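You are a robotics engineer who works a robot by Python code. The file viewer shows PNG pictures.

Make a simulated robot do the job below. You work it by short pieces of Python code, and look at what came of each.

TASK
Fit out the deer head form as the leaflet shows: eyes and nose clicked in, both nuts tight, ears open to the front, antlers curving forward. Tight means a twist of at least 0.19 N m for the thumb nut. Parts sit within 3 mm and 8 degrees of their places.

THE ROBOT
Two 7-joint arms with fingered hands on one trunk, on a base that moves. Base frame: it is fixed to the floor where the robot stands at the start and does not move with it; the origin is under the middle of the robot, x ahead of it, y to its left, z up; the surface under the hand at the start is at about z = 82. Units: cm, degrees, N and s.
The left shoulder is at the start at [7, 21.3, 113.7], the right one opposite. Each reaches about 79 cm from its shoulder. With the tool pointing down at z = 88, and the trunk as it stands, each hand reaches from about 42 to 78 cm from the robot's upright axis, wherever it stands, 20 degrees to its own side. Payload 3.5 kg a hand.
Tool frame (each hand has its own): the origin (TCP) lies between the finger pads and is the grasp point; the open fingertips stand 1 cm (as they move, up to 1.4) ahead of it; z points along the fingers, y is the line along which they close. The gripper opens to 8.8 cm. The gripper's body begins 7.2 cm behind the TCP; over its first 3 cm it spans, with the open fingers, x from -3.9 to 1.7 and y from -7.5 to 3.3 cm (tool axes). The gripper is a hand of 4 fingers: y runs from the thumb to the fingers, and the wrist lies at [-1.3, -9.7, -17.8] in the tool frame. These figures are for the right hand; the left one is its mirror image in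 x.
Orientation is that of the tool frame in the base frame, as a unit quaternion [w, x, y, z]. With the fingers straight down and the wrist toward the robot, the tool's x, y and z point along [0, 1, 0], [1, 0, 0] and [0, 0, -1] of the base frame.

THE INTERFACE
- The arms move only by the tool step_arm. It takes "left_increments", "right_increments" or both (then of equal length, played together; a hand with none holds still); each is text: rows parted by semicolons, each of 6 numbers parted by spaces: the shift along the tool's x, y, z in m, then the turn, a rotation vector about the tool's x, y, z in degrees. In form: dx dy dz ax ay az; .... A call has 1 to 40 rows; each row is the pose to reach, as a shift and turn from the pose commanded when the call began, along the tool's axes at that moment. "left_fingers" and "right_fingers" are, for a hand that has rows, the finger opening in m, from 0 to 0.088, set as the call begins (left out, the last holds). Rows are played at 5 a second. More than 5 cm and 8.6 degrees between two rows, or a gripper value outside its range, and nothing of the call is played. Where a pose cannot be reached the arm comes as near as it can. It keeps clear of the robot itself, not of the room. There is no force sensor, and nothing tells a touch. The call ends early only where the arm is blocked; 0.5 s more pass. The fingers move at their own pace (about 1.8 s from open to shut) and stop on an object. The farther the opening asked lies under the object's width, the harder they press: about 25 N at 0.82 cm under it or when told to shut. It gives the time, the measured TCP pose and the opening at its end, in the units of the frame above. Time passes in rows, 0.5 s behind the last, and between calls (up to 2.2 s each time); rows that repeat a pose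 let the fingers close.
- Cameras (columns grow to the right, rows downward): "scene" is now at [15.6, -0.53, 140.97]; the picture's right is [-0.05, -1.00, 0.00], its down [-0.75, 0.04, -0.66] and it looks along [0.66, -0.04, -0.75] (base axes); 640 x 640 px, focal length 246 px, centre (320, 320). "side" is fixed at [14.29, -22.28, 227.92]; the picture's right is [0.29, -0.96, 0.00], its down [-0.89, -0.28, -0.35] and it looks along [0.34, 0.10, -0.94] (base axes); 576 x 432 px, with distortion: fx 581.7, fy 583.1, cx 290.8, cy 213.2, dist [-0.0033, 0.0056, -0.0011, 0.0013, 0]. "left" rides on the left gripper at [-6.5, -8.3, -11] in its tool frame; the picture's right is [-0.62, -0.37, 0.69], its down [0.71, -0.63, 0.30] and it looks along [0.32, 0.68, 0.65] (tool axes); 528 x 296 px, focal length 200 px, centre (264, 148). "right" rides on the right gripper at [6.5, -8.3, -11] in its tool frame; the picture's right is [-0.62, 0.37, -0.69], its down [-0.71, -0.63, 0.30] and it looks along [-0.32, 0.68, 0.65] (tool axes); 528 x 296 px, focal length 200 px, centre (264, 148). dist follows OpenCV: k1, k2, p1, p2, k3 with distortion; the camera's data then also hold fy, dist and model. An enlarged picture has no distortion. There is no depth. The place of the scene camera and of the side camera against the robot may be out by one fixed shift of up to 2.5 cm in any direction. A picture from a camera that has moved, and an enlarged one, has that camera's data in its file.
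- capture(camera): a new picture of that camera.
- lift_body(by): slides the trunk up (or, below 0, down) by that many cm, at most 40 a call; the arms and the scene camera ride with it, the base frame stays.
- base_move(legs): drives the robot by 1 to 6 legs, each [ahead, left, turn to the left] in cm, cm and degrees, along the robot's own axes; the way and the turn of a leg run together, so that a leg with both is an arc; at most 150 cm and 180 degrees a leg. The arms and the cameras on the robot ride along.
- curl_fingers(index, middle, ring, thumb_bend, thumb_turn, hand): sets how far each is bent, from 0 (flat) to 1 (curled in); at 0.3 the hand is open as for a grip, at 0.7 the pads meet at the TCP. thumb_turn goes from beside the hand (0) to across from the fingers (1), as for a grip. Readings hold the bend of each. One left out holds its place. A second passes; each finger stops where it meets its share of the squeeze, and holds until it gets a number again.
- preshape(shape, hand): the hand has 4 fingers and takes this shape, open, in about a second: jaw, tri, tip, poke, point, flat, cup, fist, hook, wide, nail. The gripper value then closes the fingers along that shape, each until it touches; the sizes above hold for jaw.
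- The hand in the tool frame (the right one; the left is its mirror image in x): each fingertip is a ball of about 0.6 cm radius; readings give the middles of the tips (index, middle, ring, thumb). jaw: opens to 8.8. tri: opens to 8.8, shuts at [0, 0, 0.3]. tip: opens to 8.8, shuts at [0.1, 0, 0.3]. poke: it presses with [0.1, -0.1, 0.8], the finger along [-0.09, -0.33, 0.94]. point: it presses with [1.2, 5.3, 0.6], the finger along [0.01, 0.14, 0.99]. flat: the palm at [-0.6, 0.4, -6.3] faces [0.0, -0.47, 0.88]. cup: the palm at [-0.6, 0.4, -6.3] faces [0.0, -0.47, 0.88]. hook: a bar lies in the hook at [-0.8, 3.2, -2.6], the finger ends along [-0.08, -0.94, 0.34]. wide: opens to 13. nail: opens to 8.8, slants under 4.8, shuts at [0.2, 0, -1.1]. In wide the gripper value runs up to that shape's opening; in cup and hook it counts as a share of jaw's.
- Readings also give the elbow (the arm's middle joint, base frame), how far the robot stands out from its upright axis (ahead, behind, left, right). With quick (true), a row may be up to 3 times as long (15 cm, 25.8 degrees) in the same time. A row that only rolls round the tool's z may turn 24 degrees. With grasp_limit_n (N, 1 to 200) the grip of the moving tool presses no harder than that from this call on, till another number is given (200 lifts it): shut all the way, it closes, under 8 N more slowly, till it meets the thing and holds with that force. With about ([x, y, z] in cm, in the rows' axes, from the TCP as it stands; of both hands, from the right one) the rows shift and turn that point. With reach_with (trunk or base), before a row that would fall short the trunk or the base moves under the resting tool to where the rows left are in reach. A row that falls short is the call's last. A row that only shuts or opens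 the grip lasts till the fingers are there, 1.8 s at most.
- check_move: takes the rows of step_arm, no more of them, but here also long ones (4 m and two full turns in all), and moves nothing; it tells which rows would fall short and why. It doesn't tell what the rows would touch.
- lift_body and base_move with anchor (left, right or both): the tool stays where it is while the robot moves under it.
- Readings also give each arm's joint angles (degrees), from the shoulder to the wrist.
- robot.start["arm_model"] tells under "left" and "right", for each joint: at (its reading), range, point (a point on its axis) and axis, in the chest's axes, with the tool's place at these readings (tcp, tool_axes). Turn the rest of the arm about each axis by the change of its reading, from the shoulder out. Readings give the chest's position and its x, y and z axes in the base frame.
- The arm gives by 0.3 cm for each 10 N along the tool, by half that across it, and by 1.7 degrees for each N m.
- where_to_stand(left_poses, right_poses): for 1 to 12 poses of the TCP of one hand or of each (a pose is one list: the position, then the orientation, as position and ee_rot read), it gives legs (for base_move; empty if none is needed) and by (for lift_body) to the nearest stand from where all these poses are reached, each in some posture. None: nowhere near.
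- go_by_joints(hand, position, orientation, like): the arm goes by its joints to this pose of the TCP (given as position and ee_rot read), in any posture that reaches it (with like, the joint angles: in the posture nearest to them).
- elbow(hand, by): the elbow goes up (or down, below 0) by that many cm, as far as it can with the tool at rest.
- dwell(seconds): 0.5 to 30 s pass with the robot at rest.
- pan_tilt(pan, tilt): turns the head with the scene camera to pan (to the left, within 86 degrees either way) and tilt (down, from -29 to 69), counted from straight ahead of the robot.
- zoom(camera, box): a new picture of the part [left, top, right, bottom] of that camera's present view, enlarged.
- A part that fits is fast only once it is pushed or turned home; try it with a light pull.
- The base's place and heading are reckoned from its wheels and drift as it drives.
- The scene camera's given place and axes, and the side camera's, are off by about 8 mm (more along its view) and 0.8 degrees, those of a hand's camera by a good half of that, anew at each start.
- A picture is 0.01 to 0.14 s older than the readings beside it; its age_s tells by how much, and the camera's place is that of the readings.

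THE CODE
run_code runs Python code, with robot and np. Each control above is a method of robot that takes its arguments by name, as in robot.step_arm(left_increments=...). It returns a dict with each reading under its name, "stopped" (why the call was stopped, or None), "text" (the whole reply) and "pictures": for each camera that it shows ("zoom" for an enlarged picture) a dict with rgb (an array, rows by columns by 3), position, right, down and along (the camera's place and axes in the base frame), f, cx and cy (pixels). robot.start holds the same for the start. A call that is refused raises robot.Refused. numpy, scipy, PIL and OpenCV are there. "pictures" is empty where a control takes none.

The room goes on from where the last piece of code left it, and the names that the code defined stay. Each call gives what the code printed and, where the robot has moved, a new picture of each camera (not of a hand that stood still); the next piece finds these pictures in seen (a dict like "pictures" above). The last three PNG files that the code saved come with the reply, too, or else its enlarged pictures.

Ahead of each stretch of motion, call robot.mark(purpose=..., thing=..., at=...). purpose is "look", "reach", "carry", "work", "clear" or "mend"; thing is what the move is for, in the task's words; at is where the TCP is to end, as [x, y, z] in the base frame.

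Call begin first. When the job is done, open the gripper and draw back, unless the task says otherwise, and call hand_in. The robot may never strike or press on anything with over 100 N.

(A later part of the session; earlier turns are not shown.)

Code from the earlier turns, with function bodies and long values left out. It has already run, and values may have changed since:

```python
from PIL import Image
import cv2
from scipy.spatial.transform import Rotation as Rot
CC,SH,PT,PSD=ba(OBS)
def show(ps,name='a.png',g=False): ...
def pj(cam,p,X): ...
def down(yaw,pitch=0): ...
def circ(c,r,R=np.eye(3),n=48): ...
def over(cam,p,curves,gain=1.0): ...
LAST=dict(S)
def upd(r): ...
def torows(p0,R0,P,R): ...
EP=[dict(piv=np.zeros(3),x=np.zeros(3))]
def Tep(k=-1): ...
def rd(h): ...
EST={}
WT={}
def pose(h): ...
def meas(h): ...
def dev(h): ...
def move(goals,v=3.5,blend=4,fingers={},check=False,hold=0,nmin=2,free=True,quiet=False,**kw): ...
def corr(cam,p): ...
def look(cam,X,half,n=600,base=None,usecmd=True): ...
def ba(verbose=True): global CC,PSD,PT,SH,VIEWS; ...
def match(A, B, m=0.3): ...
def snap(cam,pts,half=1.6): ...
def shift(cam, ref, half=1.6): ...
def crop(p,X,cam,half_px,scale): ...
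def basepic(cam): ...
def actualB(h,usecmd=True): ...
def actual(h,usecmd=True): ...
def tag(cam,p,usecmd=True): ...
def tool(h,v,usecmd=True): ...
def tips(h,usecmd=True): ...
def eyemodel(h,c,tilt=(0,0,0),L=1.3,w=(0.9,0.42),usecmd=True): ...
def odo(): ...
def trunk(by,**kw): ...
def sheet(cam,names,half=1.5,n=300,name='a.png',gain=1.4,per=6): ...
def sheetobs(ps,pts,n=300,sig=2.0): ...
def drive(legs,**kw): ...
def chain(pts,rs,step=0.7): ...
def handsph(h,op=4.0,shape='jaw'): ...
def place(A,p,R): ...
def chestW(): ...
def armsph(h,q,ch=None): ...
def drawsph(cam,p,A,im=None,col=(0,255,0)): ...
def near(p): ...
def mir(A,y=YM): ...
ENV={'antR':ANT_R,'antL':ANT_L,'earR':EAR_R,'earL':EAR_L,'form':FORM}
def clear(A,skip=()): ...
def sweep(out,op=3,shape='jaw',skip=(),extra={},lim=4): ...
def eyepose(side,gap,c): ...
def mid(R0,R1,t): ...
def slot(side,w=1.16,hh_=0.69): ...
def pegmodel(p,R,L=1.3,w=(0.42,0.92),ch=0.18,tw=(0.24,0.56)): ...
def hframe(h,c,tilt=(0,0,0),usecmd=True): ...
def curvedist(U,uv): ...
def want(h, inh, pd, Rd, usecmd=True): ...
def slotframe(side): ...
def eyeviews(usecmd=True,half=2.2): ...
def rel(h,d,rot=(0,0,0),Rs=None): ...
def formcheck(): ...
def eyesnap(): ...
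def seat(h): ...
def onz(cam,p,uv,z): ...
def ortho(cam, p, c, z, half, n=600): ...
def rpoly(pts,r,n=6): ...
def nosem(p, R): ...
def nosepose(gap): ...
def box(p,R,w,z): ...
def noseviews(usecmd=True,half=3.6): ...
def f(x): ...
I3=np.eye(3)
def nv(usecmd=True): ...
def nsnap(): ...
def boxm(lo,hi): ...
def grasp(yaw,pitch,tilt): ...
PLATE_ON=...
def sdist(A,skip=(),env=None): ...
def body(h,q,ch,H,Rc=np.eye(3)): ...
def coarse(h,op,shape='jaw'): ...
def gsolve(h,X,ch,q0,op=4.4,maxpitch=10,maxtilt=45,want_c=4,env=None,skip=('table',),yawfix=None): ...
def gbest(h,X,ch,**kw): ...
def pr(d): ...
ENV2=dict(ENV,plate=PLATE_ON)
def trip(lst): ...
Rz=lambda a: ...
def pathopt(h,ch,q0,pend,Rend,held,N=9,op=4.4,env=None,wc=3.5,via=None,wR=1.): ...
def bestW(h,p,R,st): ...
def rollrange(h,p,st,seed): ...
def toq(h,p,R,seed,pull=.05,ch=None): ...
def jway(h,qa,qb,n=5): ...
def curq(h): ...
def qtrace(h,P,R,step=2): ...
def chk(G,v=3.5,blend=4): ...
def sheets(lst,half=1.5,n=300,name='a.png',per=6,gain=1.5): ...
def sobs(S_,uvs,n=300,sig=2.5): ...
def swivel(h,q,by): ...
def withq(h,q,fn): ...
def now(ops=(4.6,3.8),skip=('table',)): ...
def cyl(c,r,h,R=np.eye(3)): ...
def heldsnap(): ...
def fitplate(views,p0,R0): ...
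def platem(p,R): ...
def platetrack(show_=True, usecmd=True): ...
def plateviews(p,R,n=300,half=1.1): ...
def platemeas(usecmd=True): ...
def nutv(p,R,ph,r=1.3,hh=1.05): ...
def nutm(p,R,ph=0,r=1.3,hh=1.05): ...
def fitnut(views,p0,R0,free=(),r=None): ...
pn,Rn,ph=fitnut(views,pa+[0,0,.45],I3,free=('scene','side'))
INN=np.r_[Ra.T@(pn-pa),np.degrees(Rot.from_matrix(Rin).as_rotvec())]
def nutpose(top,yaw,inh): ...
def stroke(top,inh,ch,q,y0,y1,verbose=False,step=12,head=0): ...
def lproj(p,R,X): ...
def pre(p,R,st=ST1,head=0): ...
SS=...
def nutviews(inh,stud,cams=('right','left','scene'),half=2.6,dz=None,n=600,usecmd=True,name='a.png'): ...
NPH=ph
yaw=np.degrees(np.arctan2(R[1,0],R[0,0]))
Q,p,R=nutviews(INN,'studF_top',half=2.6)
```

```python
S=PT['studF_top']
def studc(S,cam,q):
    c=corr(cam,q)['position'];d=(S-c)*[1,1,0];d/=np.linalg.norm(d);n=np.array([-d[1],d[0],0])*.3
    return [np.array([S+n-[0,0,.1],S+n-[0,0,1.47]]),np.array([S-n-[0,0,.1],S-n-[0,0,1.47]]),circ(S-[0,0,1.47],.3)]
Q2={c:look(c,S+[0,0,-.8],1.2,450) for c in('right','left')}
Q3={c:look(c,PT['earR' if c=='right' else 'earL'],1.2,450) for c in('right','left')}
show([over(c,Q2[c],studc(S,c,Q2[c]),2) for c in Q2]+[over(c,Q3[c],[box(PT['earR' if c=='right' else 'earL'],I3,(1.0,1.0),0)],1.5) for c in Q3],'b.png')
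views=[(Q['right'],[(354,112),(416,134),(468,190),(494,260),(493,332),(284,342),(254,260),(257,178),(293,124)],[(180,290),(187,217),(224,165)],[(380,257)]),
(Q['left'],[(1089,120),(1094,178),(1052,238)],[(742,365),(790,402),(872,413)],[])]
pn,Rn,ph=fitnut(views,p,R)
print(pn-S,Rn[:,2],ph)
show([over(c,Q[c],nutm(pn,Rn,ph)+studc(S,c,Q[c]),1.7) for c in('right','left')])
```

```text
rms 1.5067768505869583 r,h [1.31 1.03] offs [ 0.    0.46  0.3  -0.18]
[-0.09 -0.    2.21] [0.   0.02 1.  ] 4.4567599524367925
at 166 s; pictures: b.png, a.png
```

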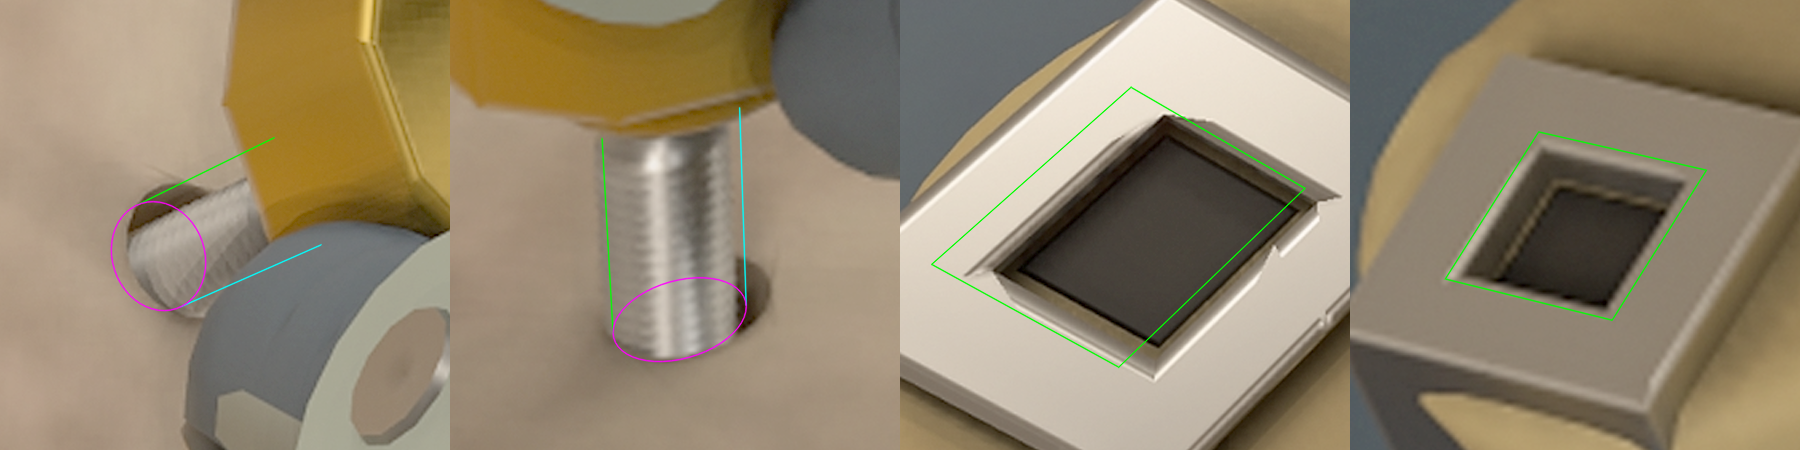

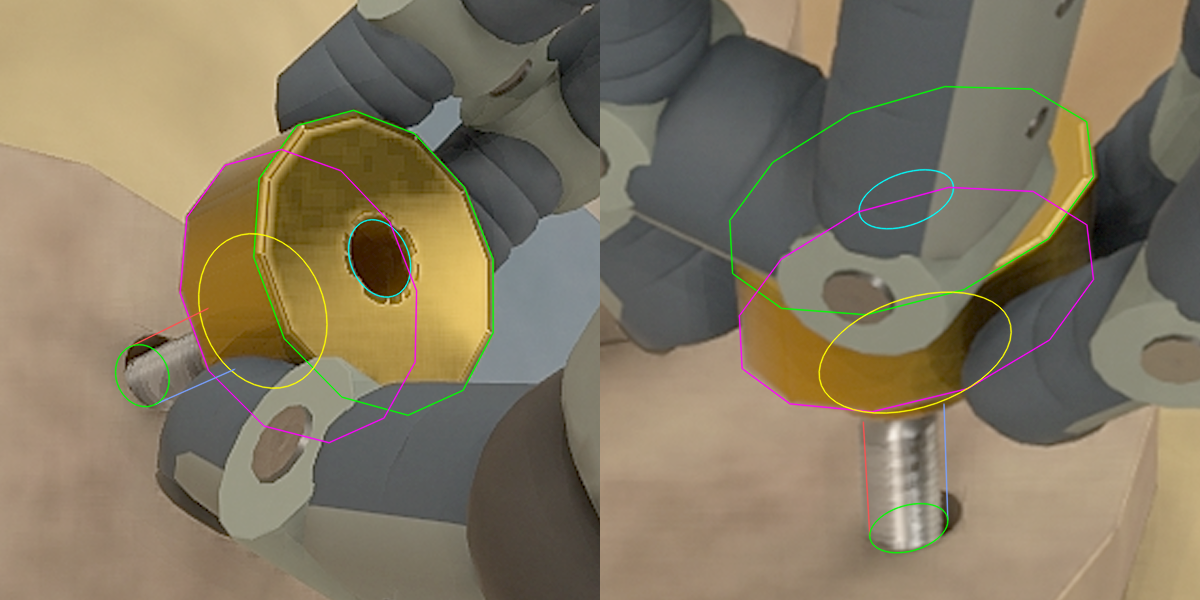

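```python
def sh(v,o): return (v[0],)+tuple([(np.array(w)%600-o) for w in l] for l in v[1:])
v2=[sh(views[0],np.array([13.,9])),sh(views[1],np.array([-5.,0]))]
pn2,Rn2,ph=fitnut(v2,p,R)
print(pn2-S,Rn2[:,2],ph,'bottom',pn2-1.68*Rn2[:,2]-S)
```

```text
rms 1.6872931827188948 r,h [1.31 1.04] offs [ 0.04 -1.11 -0.51  0.31]
[-0.1  -0.1   2.14] [-0.01  0.02  1.  ] 4.376805660709583 bottom [-0.1  -0.14  0.46]
at 166 s; pictures: none, as the robot has not moved
```

```python
p0,R0=pose('right')
dR=Rot.from_rotvec(np.cross(Rn2[:,2],[0,0,1])).as_matrix()
pa,Ra=actual('right')
# nut in the tool, from the fit in the right camera's own frame
INN=np.r_[Ra.T@(pn-pa),np.degrees(Rot.from_matrix(Ra.T@Rn).as_rotvec())];NPH=ph
RO=pn-pn2   # how far the model's right hand lies from where it really is
print(INN,RO)
c=np.array([.10,.10,0])
r=move({'right':[(p0+c+[0,0,-.15],dR@R0),(p0+c+[0,0,-.72],dR@R0)]},v=.25,blend=.2,free=False)
def nutcheck(stud,half=2.2,dz=.6,usecmd=True,name='a.png'):
    S=PT[stud];Q={c:look(c,S+[0,0,dz],half,600,usecmd=usecmd) for c in('right','left','scene')};p,R=hframe('right',INN[:3],INN[3:],usecmd)
    show([over(c,Q[c],nutm(p-(0 if c=='right' else RO),R,NPH)+studc(S,c,Q[c]),1.8) for c in Q],name);print('model nut top - stud top',p-RO-S);return Q
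Q=nutcheck('studF_top')
```

```text
[  0.09   0.13  -0.48  95.8  146.83   6.12] [0.01 0.1  0.07]
right 6 rows; at [ 56.94 -36.4  106.48] dev(tool) [-0.1   0.05  0.07] [-0.35  0.19  0.18] open 1.86
model nut top - stud top [0.02 0.06 1.47]
at 168 s; pictures: scene, right, side, a.png
```

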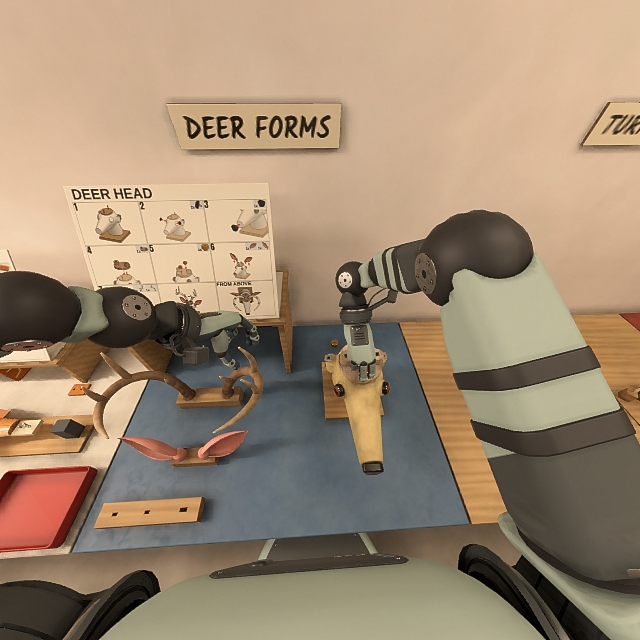

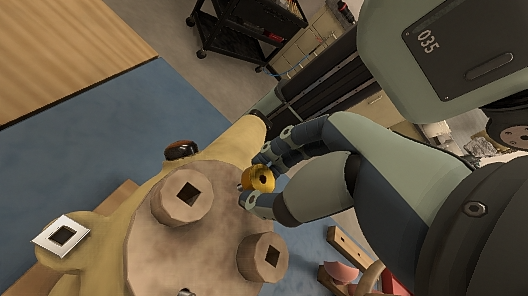

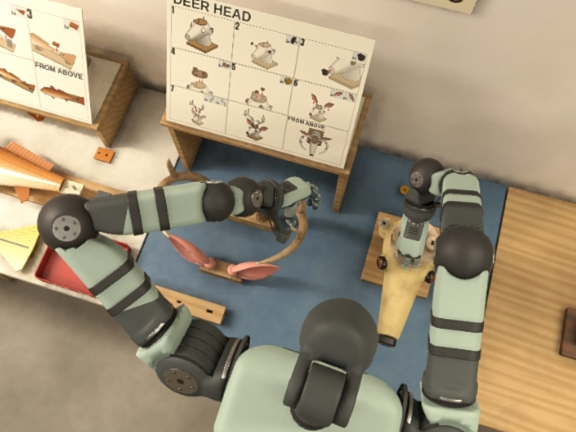

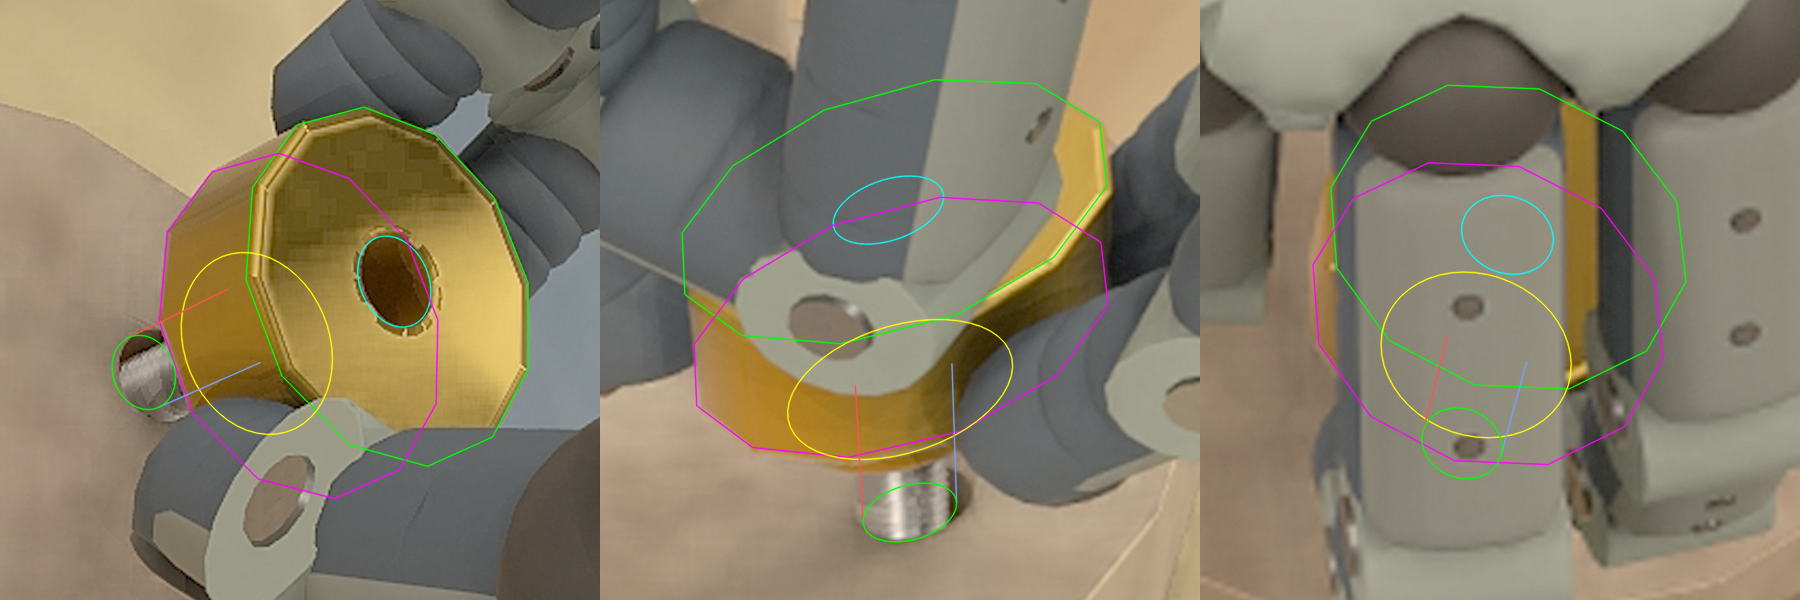

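```python
def nutsnap(usecmd=True):
    p,R=hframe('right',INN[:3],INN[3:],usecmd)
    return dict(hand=look('right',p-R[:,2]*.4,2.2,440,usecmd=usecmd),left=look('left',p-RO-R[:,2]*.8,2.2,440,usecmd=usecmd),w=look('right',PT['earR'],1.6,320,usecmd=usecmd))
def nutcmp(A,B):
    for k in A: s,mx=match(A[k],B[k],.2);print(' ',k,np.round(s/100,3),round(mx,2))
N0=nutsnap()
p0,R0=pose('right')
r=move({'right':[(p0+[0,-.02,-.4],R0)]},v=.15,free=False)
N1=nutsnap();nutcmp(N0,N1)
Q=nutcheck('studF_top',dz=.3)
```

```text
right 4 rows; at [ 56.94 -36.42 106.08] dev(tool) [0.02 0.09 0.1 ] [-0.5   0.2   0.01] open 1.89
  hand [-0.04  0.01] 0.93
  left [-0.03  0.01] 0.84
  w [-0.02 -0.02] 1.0
model nut top - stud top [0.06 0.02 1.08]
at 169 s; pictures: scene, right, side, a.png
```

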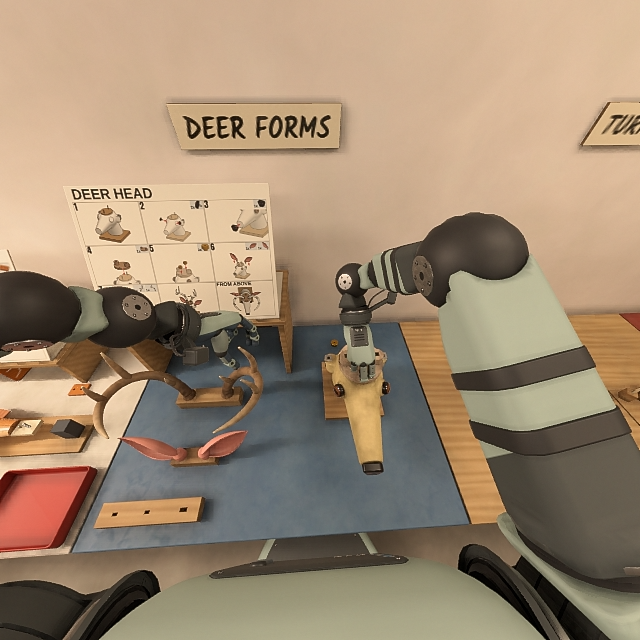

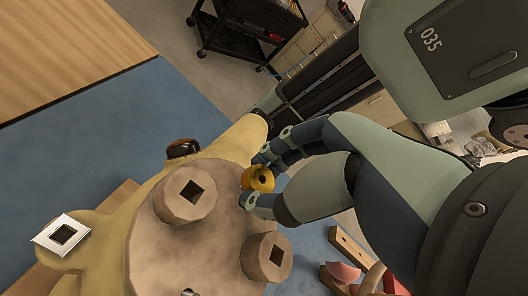

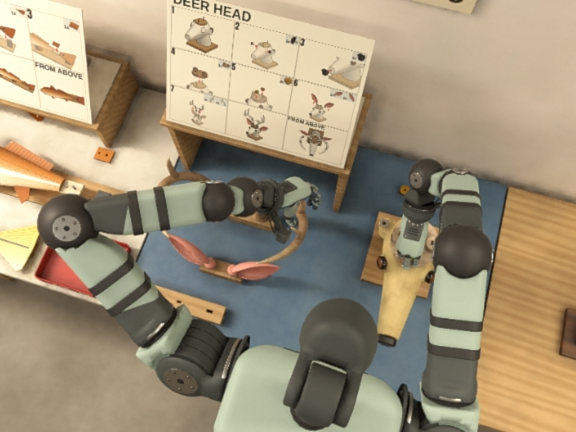

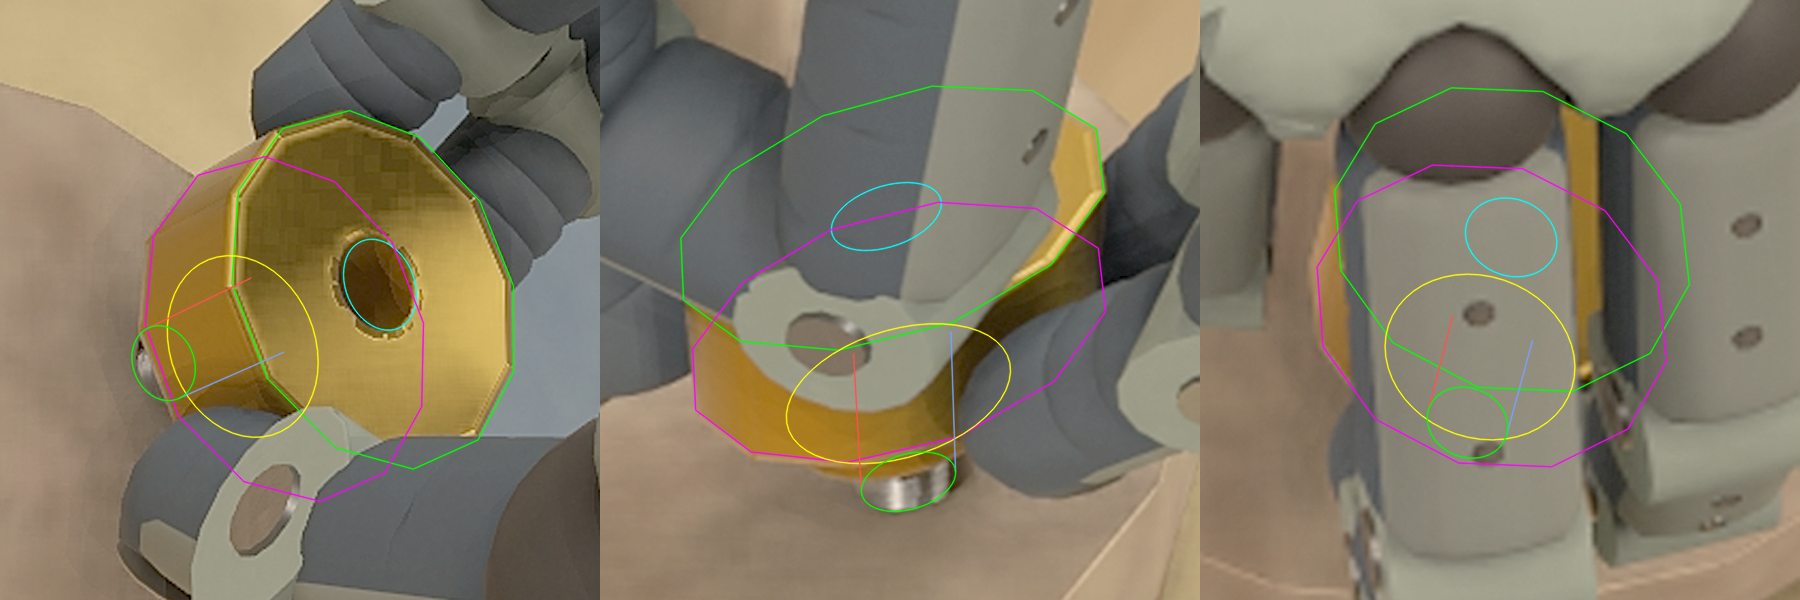

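```python
p0,R0=pose('right')
r=move({'right':[(p0+[0,0,-.4],R0)]},v=.15,free=False)
N2=nutsnap();nutcmp(N1,N2)
Q=nutcheck('studF_top',dz=.0)
```

```text
right 4 rows; at [ 56.94 -36.42 105.68] dev(tool) [-0.11  0.01 -0.07] [-0.34  0.36  0.02] open 1.83
  hand [ 0.01 -0.03] 0.97
  left [-0.02 -0.04] 0.96
  w [0.1  0.01] 1.0
model nut top - stud top [0.03 0.1  0.77]
at 170 s; pictures: scene, right, side, a.png
```

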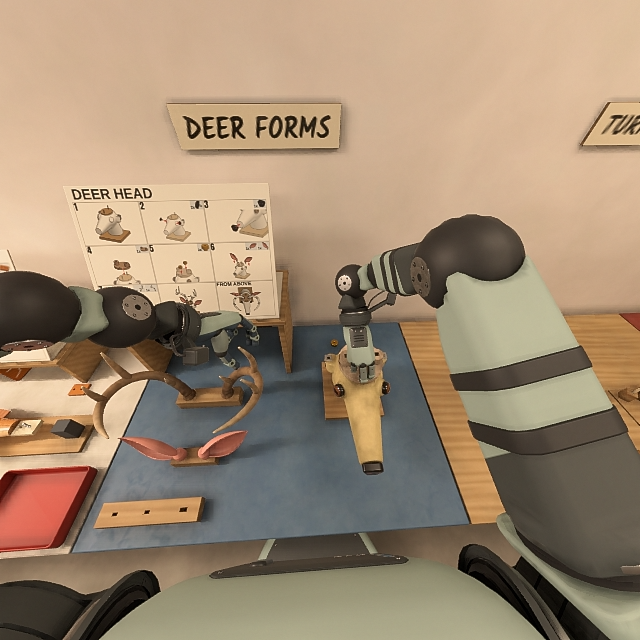

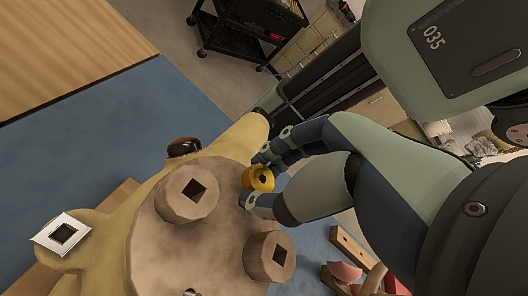

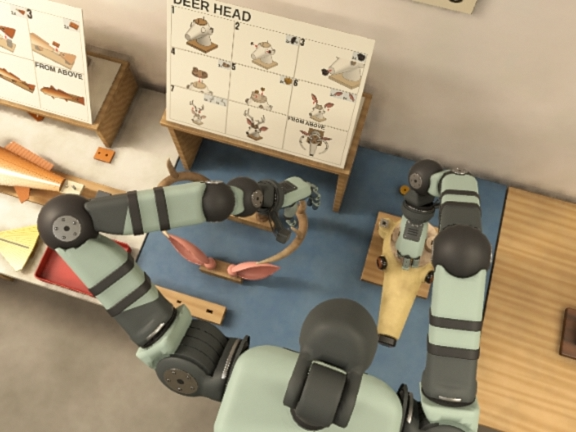

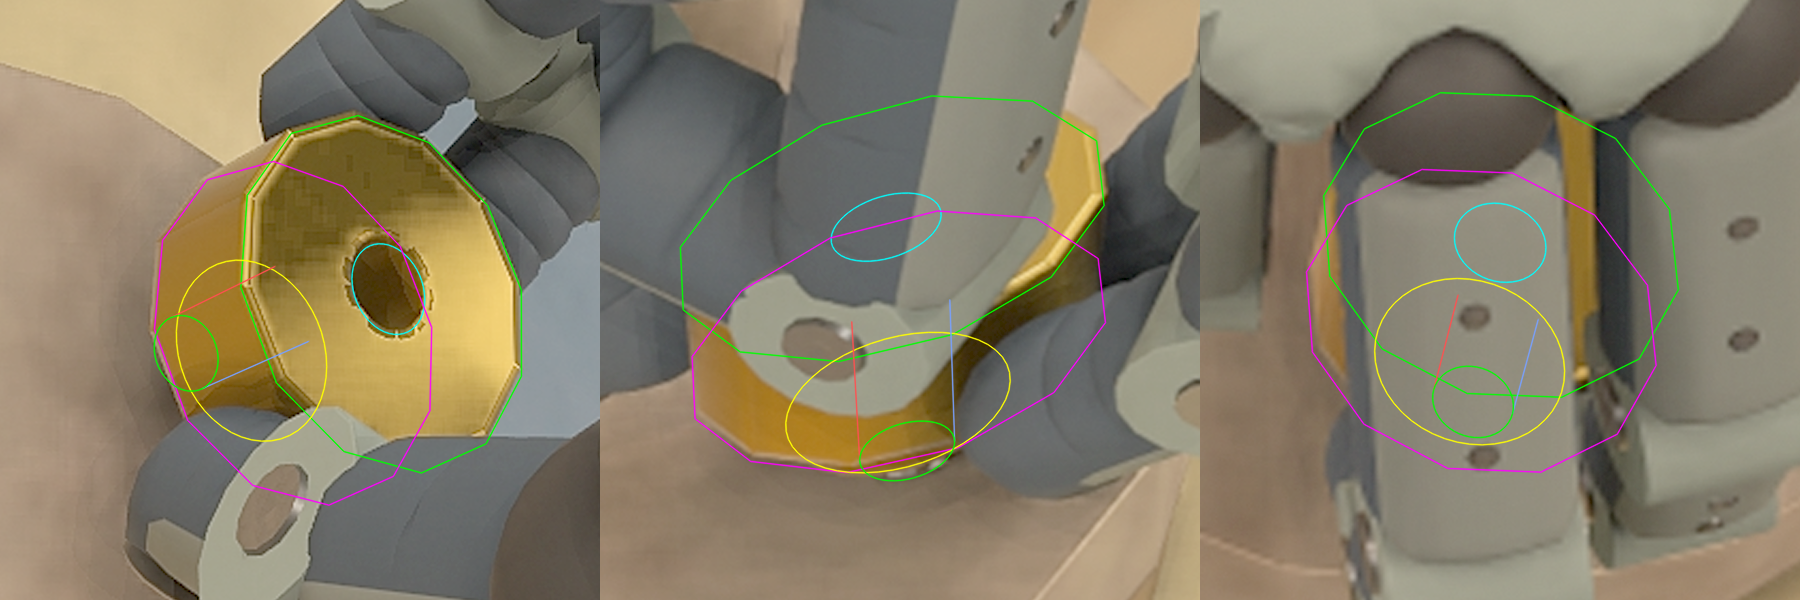

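```python
def turnrows(h,ct,ang,dz,step=8.4,dxy=(0,0),ease=False):
    p0,R0=pose(h);c=p0+R0@np.array(ct,float);n=int(np.ceil(abs(ang)/step-1e-6));ts=np.arange(1,n+1)/n
    P=np.array([c+Rz(ang*t)@(p0-c)+np.r_[dxy,dz]*t for t in ts]);R=np.array([Rz(ang*t)@R0 for t in ts]);return P,R
def play(h,P,R,check=False,fingers=None,**kw):
    rows=torows(*pose(h),P,R)
    if check: print(robot.check_move(**{h+'_increments':rows})['text'].split('\n')[0][:300]);return
    a={h+'_increments':rows}
    if fingers is not None: a[h+'_fingers']=fingers/100
    t0=LAST['time'];r=upd(robot.step_arm(**a,**kw));Rt,t=Tep();EST[h]=(Rt.T@(P[-1]-t),Rt.T@R[-1]);d=dev(h)
    print(h,len(P),'rows',round(LAST['time']-t0,1),'s; at',pose(h)[0],'yaw',round(yawof(h)),'dev',d[0],d[1],'open',LAST[h+'_opening'],'q',np.round(LAST[h+'_joint angles']))
    if r['stopped']: EST[h]=rd(h);WT[h]=1;print('STOPPED',r['stopped'],r['text'][:600])
    return r
def yawof(h): R=pose(h)[1];return np.degrees(np.arctan2(R[1,1],R[0,1]))
P,R=turnrows('right',INN[:3],-328,-.10,8.4)
play('right',P,R,check=True)
_env=dict(ENV);ENV.update(plate=ENV2['plate'])
sweep({'right':(P,R)},op=2,skip=('plate','ftop','form'));qtrace('right',P,R,4)
print(PLATE_ON.shape)
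```

```text
right hand would fall short: row 22, 23, 24, 25, 26, 27, 28, 29, 30, 31, 32, 33, 34, 35, 36, 37, 38, 39, 40 (row 22: the arm would meet the robot's body; short by 0.0 cm and 163.0 degrees; another posture of the arm reaches the last pose; with reach_with the robot looks for a place from which the ro
right joint margin 6 last q [122. -16.  28.  79.  71. -71. 121.] err 0.0 {}
arm-arm 5.4
1 [ 57. -36. 106.] [ 123.   -8.   -1.   79.  -50.  -78. -118.] 0.0 [ 47. -41. 141.]
5 [ 57. -37. 106.] [ 126.    4.    3.   87.  -42.  -66. -101.] 0.0 [ 47. -47. 142.]
9 [ 57. -37. 106.] [133.  12.   3. 101. -34. -45. -87.] 0.0 [ 44. -51. 144.]
13 [ 57. -37. 106.] [140.  17.   2. 116. -26. -20. -71.] 0.0 [ 42. -54. 147.]
17 [ 57. -37. 106.] [146.  16.   4. 130. -16.   7. -46.] 0.0 [ 40. -53. 149.]
21 [ 57. -37. 106.] [149.   3.  14. 138.   6.  26.   3.] 0.0 [ 39. -46. 151.]
25 [ 57. -36. 106.] [147.  -9.  31. 135.  38.  14.  57.] 0.0 [ 39. -39. 150.]
29 [ 57. -36. 106.] [139. -11.  42. 123.  59. -10.  83.] 0.0 [ 42. -38. 147.]
33 [ 57. -36. 106.] [132. -14.  42. 106.  69. -34.  97.] 0.0 [ 44. -36. 144.]
37 [ 57. -36. 106.] [126. -17.  34.  88.  72. -56. 109.] 0.0 [ 45. -35. 142.]
(25, 4)
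at 170 s; pictures: scene, side
```

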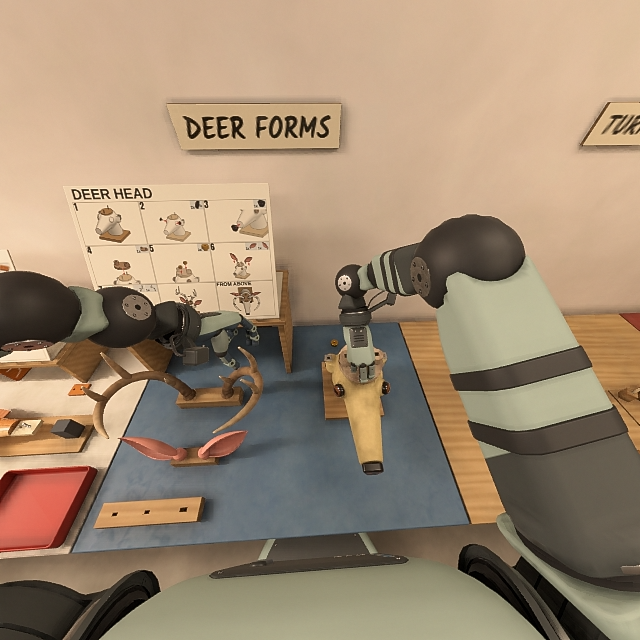

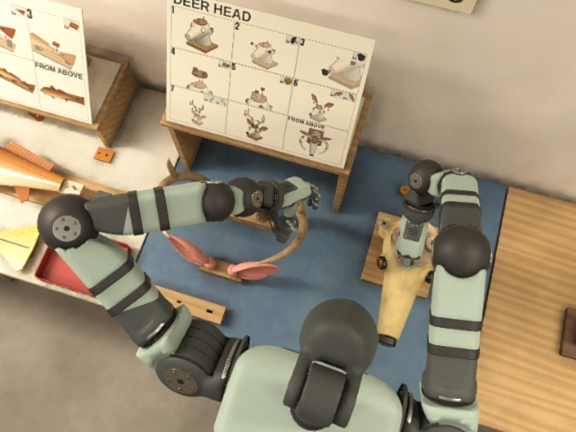

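```python
import re
def chkrows(h,P,R):
    t=robot.check_move(**{h+'_increments':torows(*pose(h),P,R)})['text'].split('\n')[0];return re.sub(r'(row \d+)(, \d+)+',r'\1..',t)[:150]
p0,R0=pose('right');c=p0+R0@INN[:3];print(c)
def yawrows(c,ys,tilt=0,pitch=0,dz=-.3):
    R=np.array([grasp(y,pitch,tilt) for y in ys]);return np.array([c-r@np.array([0,0,dz]) for r in R]),R
for tl,pit in((0,0),(7,0),(-5,0),(0,5),(0,-5),(0,10)):
    ys=np.arange(179,-170,-12);print(tl,pit,chkrows('right',*yawrows(c,ys,tl,pit)))
ys=np.arange(179,240,6);print(chkrows('right',*yawrows(c,ys)))
print(robot.check_move(right_increments=torows(p0,R0,P,R))['text'][:1500])
```

```text
[ 56.81 -36.46 106.17]
0 0 right hand would fall short: row 16.. (row 16: the arm would meet the robot's body; short by 0.0 cm and 164.0 degrees; another posture of the arm reac
7 0 right hand would fall short: row 17.. (row 17: the arm would meet the robot's body; short by 0.0 cm and 150.0 degrees; another posture of the arm reac
-5 0 right hand would fall short: row 16.. (row 16: the arm would meet the robot's body; short by 0.0 cm and 162.0 degrees; another posture of the arm reac
0 5 right hand would fall short: row 17.. (row 17: the arm would meet the robot's body; short by 0.0 cm and 152.0 degrees; another posture of the arm reac
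0 -5 right hand would fall short: row 16.. (row 16: the arm would meet the robot's body; short by 0.0 cm and 164.0 degrees; another posture of the arm reac
0 10 right hand would fall short: row 17.. (row 17: the arm would meet the robot's body; short by 0.1 cm and 147.0 degrees; another posture of the arm reac
right hand would fall short: row 6.. (row 6: the arm would meet the robot's body; short by 0.0 cm and 6.0 degrees; another posture of the arm reaches 
right hand would fall short: row 22, 23, 24, 25, 26, 27, 28, 29, 30, 31, 32, 33, 34, 35, 36, 37, 38, 39, 40 (row 22: the arm would meet the robot's body; short by 0.0 cm and 163.0 degrees; another posture of the arm reaches the last pose; with reach_with the robot looks for a place from which the rows are in reach)
right fingertips at the last pose, as now bent (base frame): [[55.6, -37.4, 105.3], [54.8, -36.1, 105.2], [55.5, -33.4, 110.8], [57.8, -35.1, 105.2]]
at 170 s; pictures: scene, side
```

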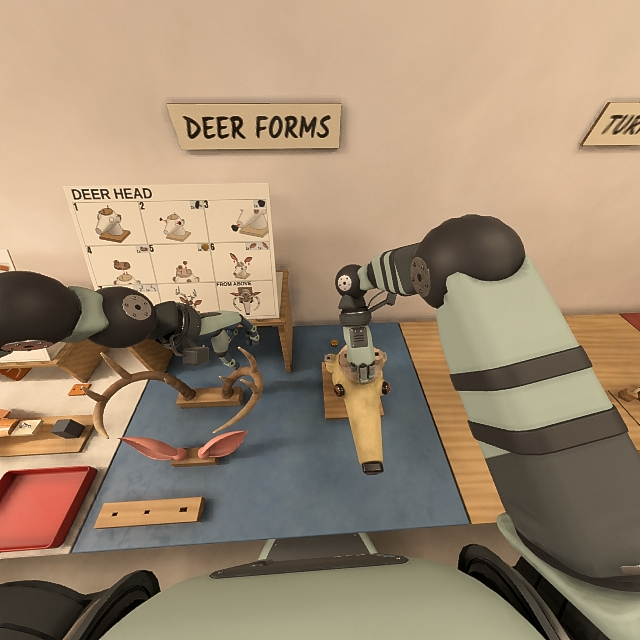

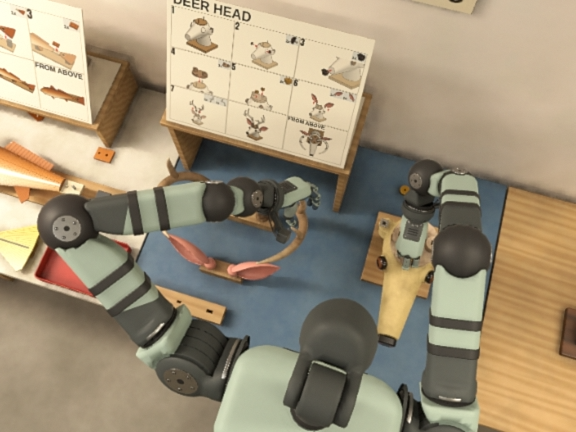

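```python
robot.mark(purpose="work",thing="thumb nut",at=[56.7,-36.6,105.6])
P,R=turnrows('right',INN[:3],-166,-.06,8.4)
print(chkrows('right',P,R))
r=play('right',P,R)
print(LAST['right_fingertips'])
S=PT['studF_top'];Q={c:look(c,S+[0,0,0],2.2,600) for c in('right','left','scene')};p,R=hframe('right',INN[:3],INN[3:]);print(p-S,R[:,2])
show([over(c,Q[c],nutm(p,R,NPH)+studc(S,c,Q[c]),1.8) for c in Q]);show([over(c,Q[c],[],1.8) for c in Q],'b.png')
```

```text
every row is in reach
right 20 rows 4.5 s; at [ 56.7  -36.53 105.62] yaw 13 dev [ 0.03 -0.06  0.05] [ 0.02 -0.15  0.38] open 1.92 q [149.   2.   8. 138.  -4.  25.  -7.]
[[0.87, 1.47, 0.29], [-0.75, 1.4, 0.31], [-2.06, -0.37, -5.48], [0.09, -1.6, 0.19]]
[0.08 0.13 0.75] [-0.01  0.01  1.  ]
at 175 s; pictures: scene, right, side, a.png, b.png
```

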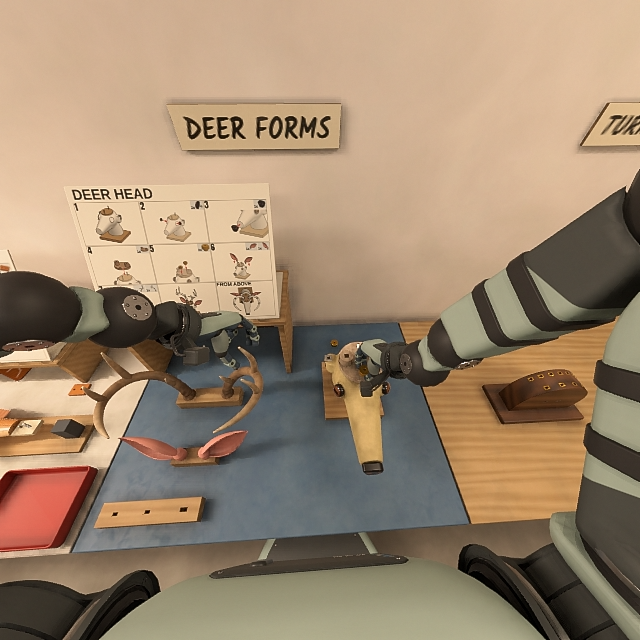

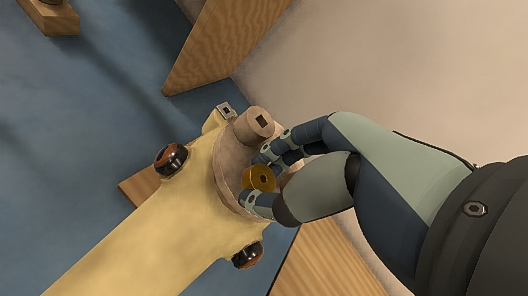

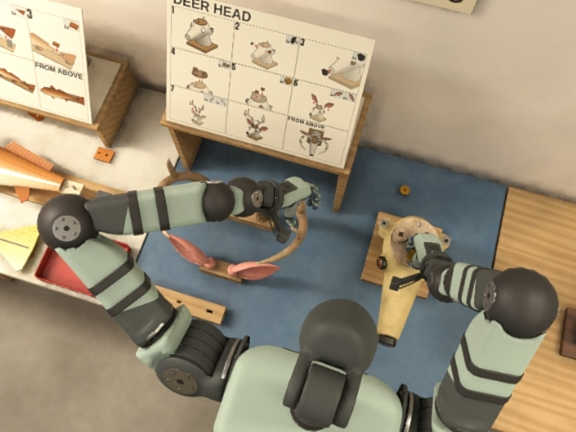

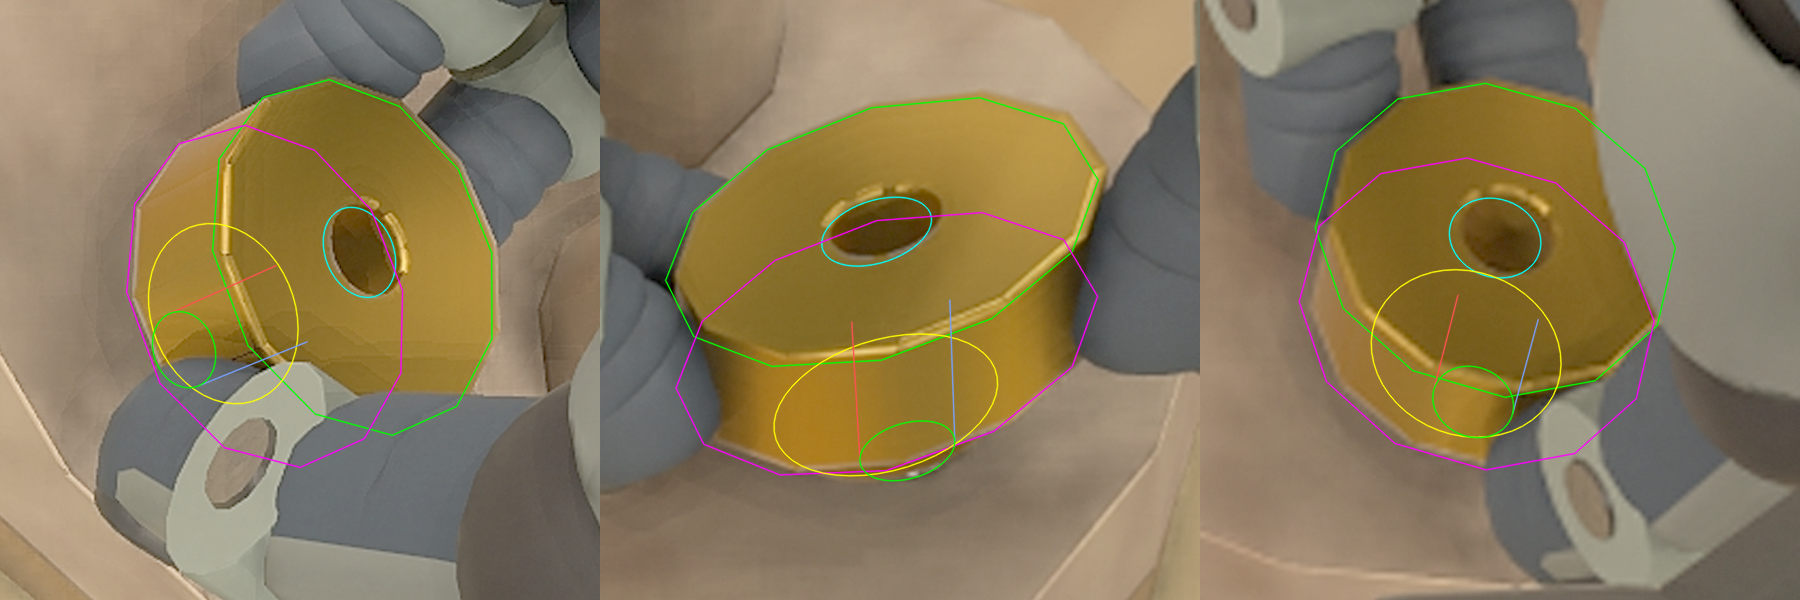

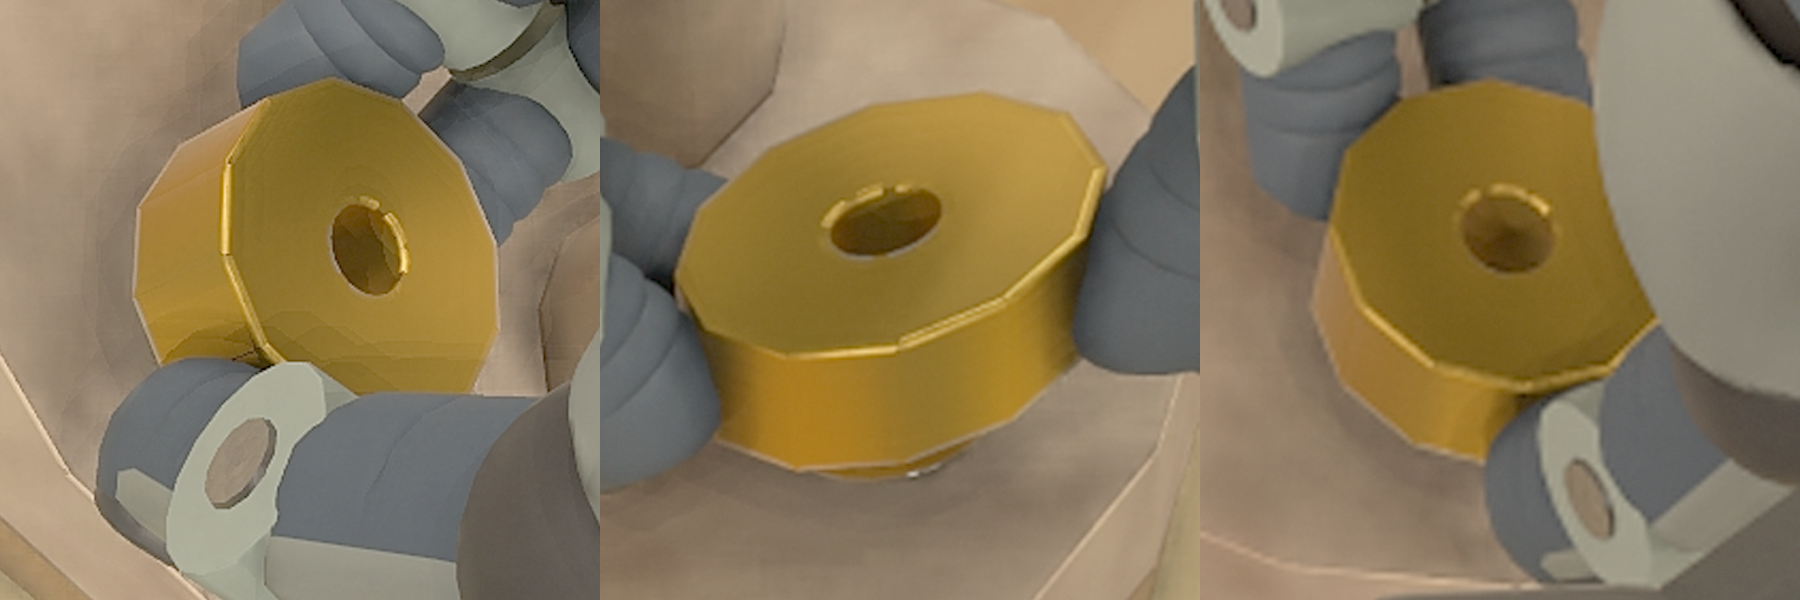

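```python
CO=np.array([.12,.14,.2])
def nutleft(stud,ref=None):
    S=PT[stud];q=look('left',S+[0,0,.5],2.0,600);w=look('left',PT['earL'],1.5,450);return dict(q=q,w=w)
def nutfit1(stud,cam='left',z0=.8,half=2.0,off=(0,0),show_=True):
    # height and phase of a nut that sits on the stud's axis, by its edges
    S=PT[stud];q=look(cam,S+[0,0,.3],half,600);g=cv2.GaussianBlur(q['rgb'].astype(np.float32),(0,0),1.2)
    gx=cv2.Sobel(g,cv2.CV_32F,1,0);gy=cv2.Sobel(g,cv2.CV_32F,0,1);E=cv2.GaussianBlur(np.sqrt((gx**2+gy**2).sum(2)),(0,0),1.0);E=np.minimum(E,np.percentile(E,97))
    from scipy.ndimage import map_coordinates as mc
    def pts(z,ph):
        t,b=nutv(S+[0,0,z],I3,ph,1.305,1.04);s=np.linspace(0,1,8,endpoint=False)[:,None,None];c=corr(cam,q)['position']-S
        T=(t*(1-s)+np.roll(t,-1,0)*s).reshape(-1,3);B=(b*(1-s)+np.roll(b,-1,0)*s).reshape(-1,3);B=B[((B-S)[:,:2]@c[:2])>0]
        return pj(cam,q,np.vstack([T,B,circ(S+[0,0,z],.345,n=30)]))
    best_=(-1,)
    for z in np.arange(z0-.7,z0+.3,.02):
        for ph in range(0,30,3):
            uv=pts(z,ph)
            for du in range(-12,13,3):
                v=mc(E,[uv[:,1]+off[1],uv[:,0]+du+off[0]],order=1).mean()
                if v>best_[0]: best_=(v,z,ph,du)
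    from scipy.optimize import minimize
    f=lambda x:-mc(E,(pts(x[0]/100,x[1])+[x[2]+off[0],off[1]]).T[::-1],order=1).mean()
    x=minimize(f,[best_[1]*100,best_[2],best_[3]],method='Nelder-Mead',options=dict(initial_simplex=np.array([best_[1]*100,best_[2],best_[3]])+np.vstack([np.zeros(3),1.5*np.eye(3)]))).x
    im=over(cam,q,[],1.8)
    for u,v in pts(x[0]/100,x[1])+[x[2]+off[0],off[1]]: cv2.circle(im,(int(u),int(v)),1,(0,255,0),-1)
    return x[0]/100,x[1]%30,x[2],im
WREF=look('left',PT['earL'],1.5,450)
def nutz(stud,z0):
    s,mx=match(WREF,look('left',PT['earL'],1.5,450),.25);z,ph_,du,im=nutfit1(stud,'left',z0,off=s if mx>.8 else (0,0));print('nut top above stud top',round(z,3),'phase',round(ph_,1),'du',round(du,1),'ref',s,round(mx,2));return z,ph_,im
z,ph_,im=nutz('studF_top',.8);Image.fromarray(im).save('a.png')
S=PT['studF_top'];TH=np.array([0,-4.8,.12]);YS=165
def thumbpose(S,ang,r,ztip,yaw): R=down(yaw);return S*[1,1,0]+CO+[r*np.cos(np.radians(ang)),r*np.sin(np.radians(ang)),ztip]-R@TH,R
p0,R0=pose('right');y0=yawof('right');zt=S[2]+z-.55
pe,Re=thumbpose(S,YS-180,2.45,zt,YS)
P=[p0,p0+[0,0,1.0],p0+[0,0,2.2]];R=[R0,mid(R0,down(y0),.5),down(y0)]
for k in range(1,8): t=k/7;P.append(np.r_[p0[:2]*(1-t)+pe[:2]*t,p0[2]+2.2+.4*np.sin(np.pi*t)]);R.append(down(y0+(YS-y0)*t))
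P+=[pe+[0,0,1.1],pe+[0,0,.35],pe];R+=[Re]*3;P=np.array(P);R=np.array(R)
print(pe,chkrows('right',P,R))
A=np.arange(1,27)*-360/13+YS-180;PO=np.array([thumbpose(S,a,1.68,zt,YS)[0] for a in A]);print(chkrows('right',np.vstack([P,PO]),np.concatenate([R,[Re]*26])))
```

```text
nut top above stud top 0.701 phase 26.7 du -13.8 ref [0. 0.] 1.0
[ 54.54 -35.84 105.82] every row is in reach
every row is in reach
at 175 s; pictures: scene, side, a.png
```

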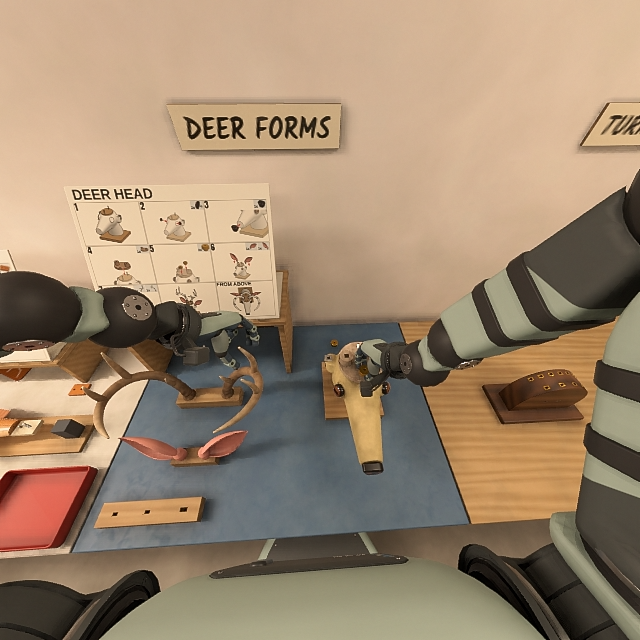

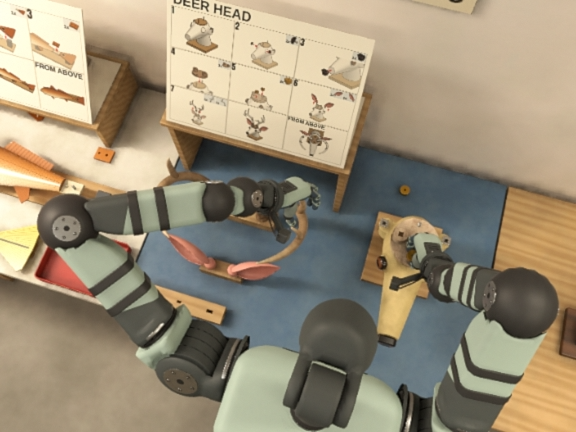

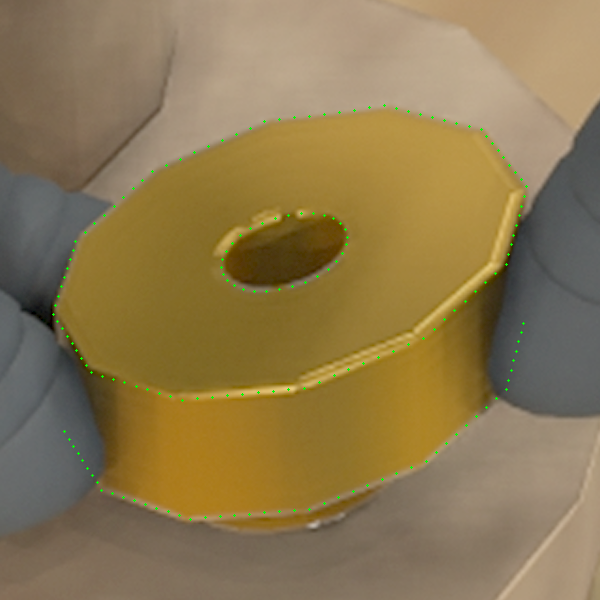

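```python
try:
    r=play('right',P,R,fingers=8.4)
    print(LAST['right_fingertips'],tips('right')-S)
    z,ph_,im=nutz('studF_top',.8)
    t=tips('right')[3]
    ims=[over(c,q_,[circ(t,.6),t[None]]+nutm(S+[0,0,z],I3,ph_),1.8) for c in('right','scene') for q_ in [look(c,S+[1,0,.3],3,600)]]
    show([im]+ims)
except robot.Refused as e: print('refused',e)
```

```text
refused row 4 steps farther than a row can; nothing moved
at 175 s; pictures: scene, side
```

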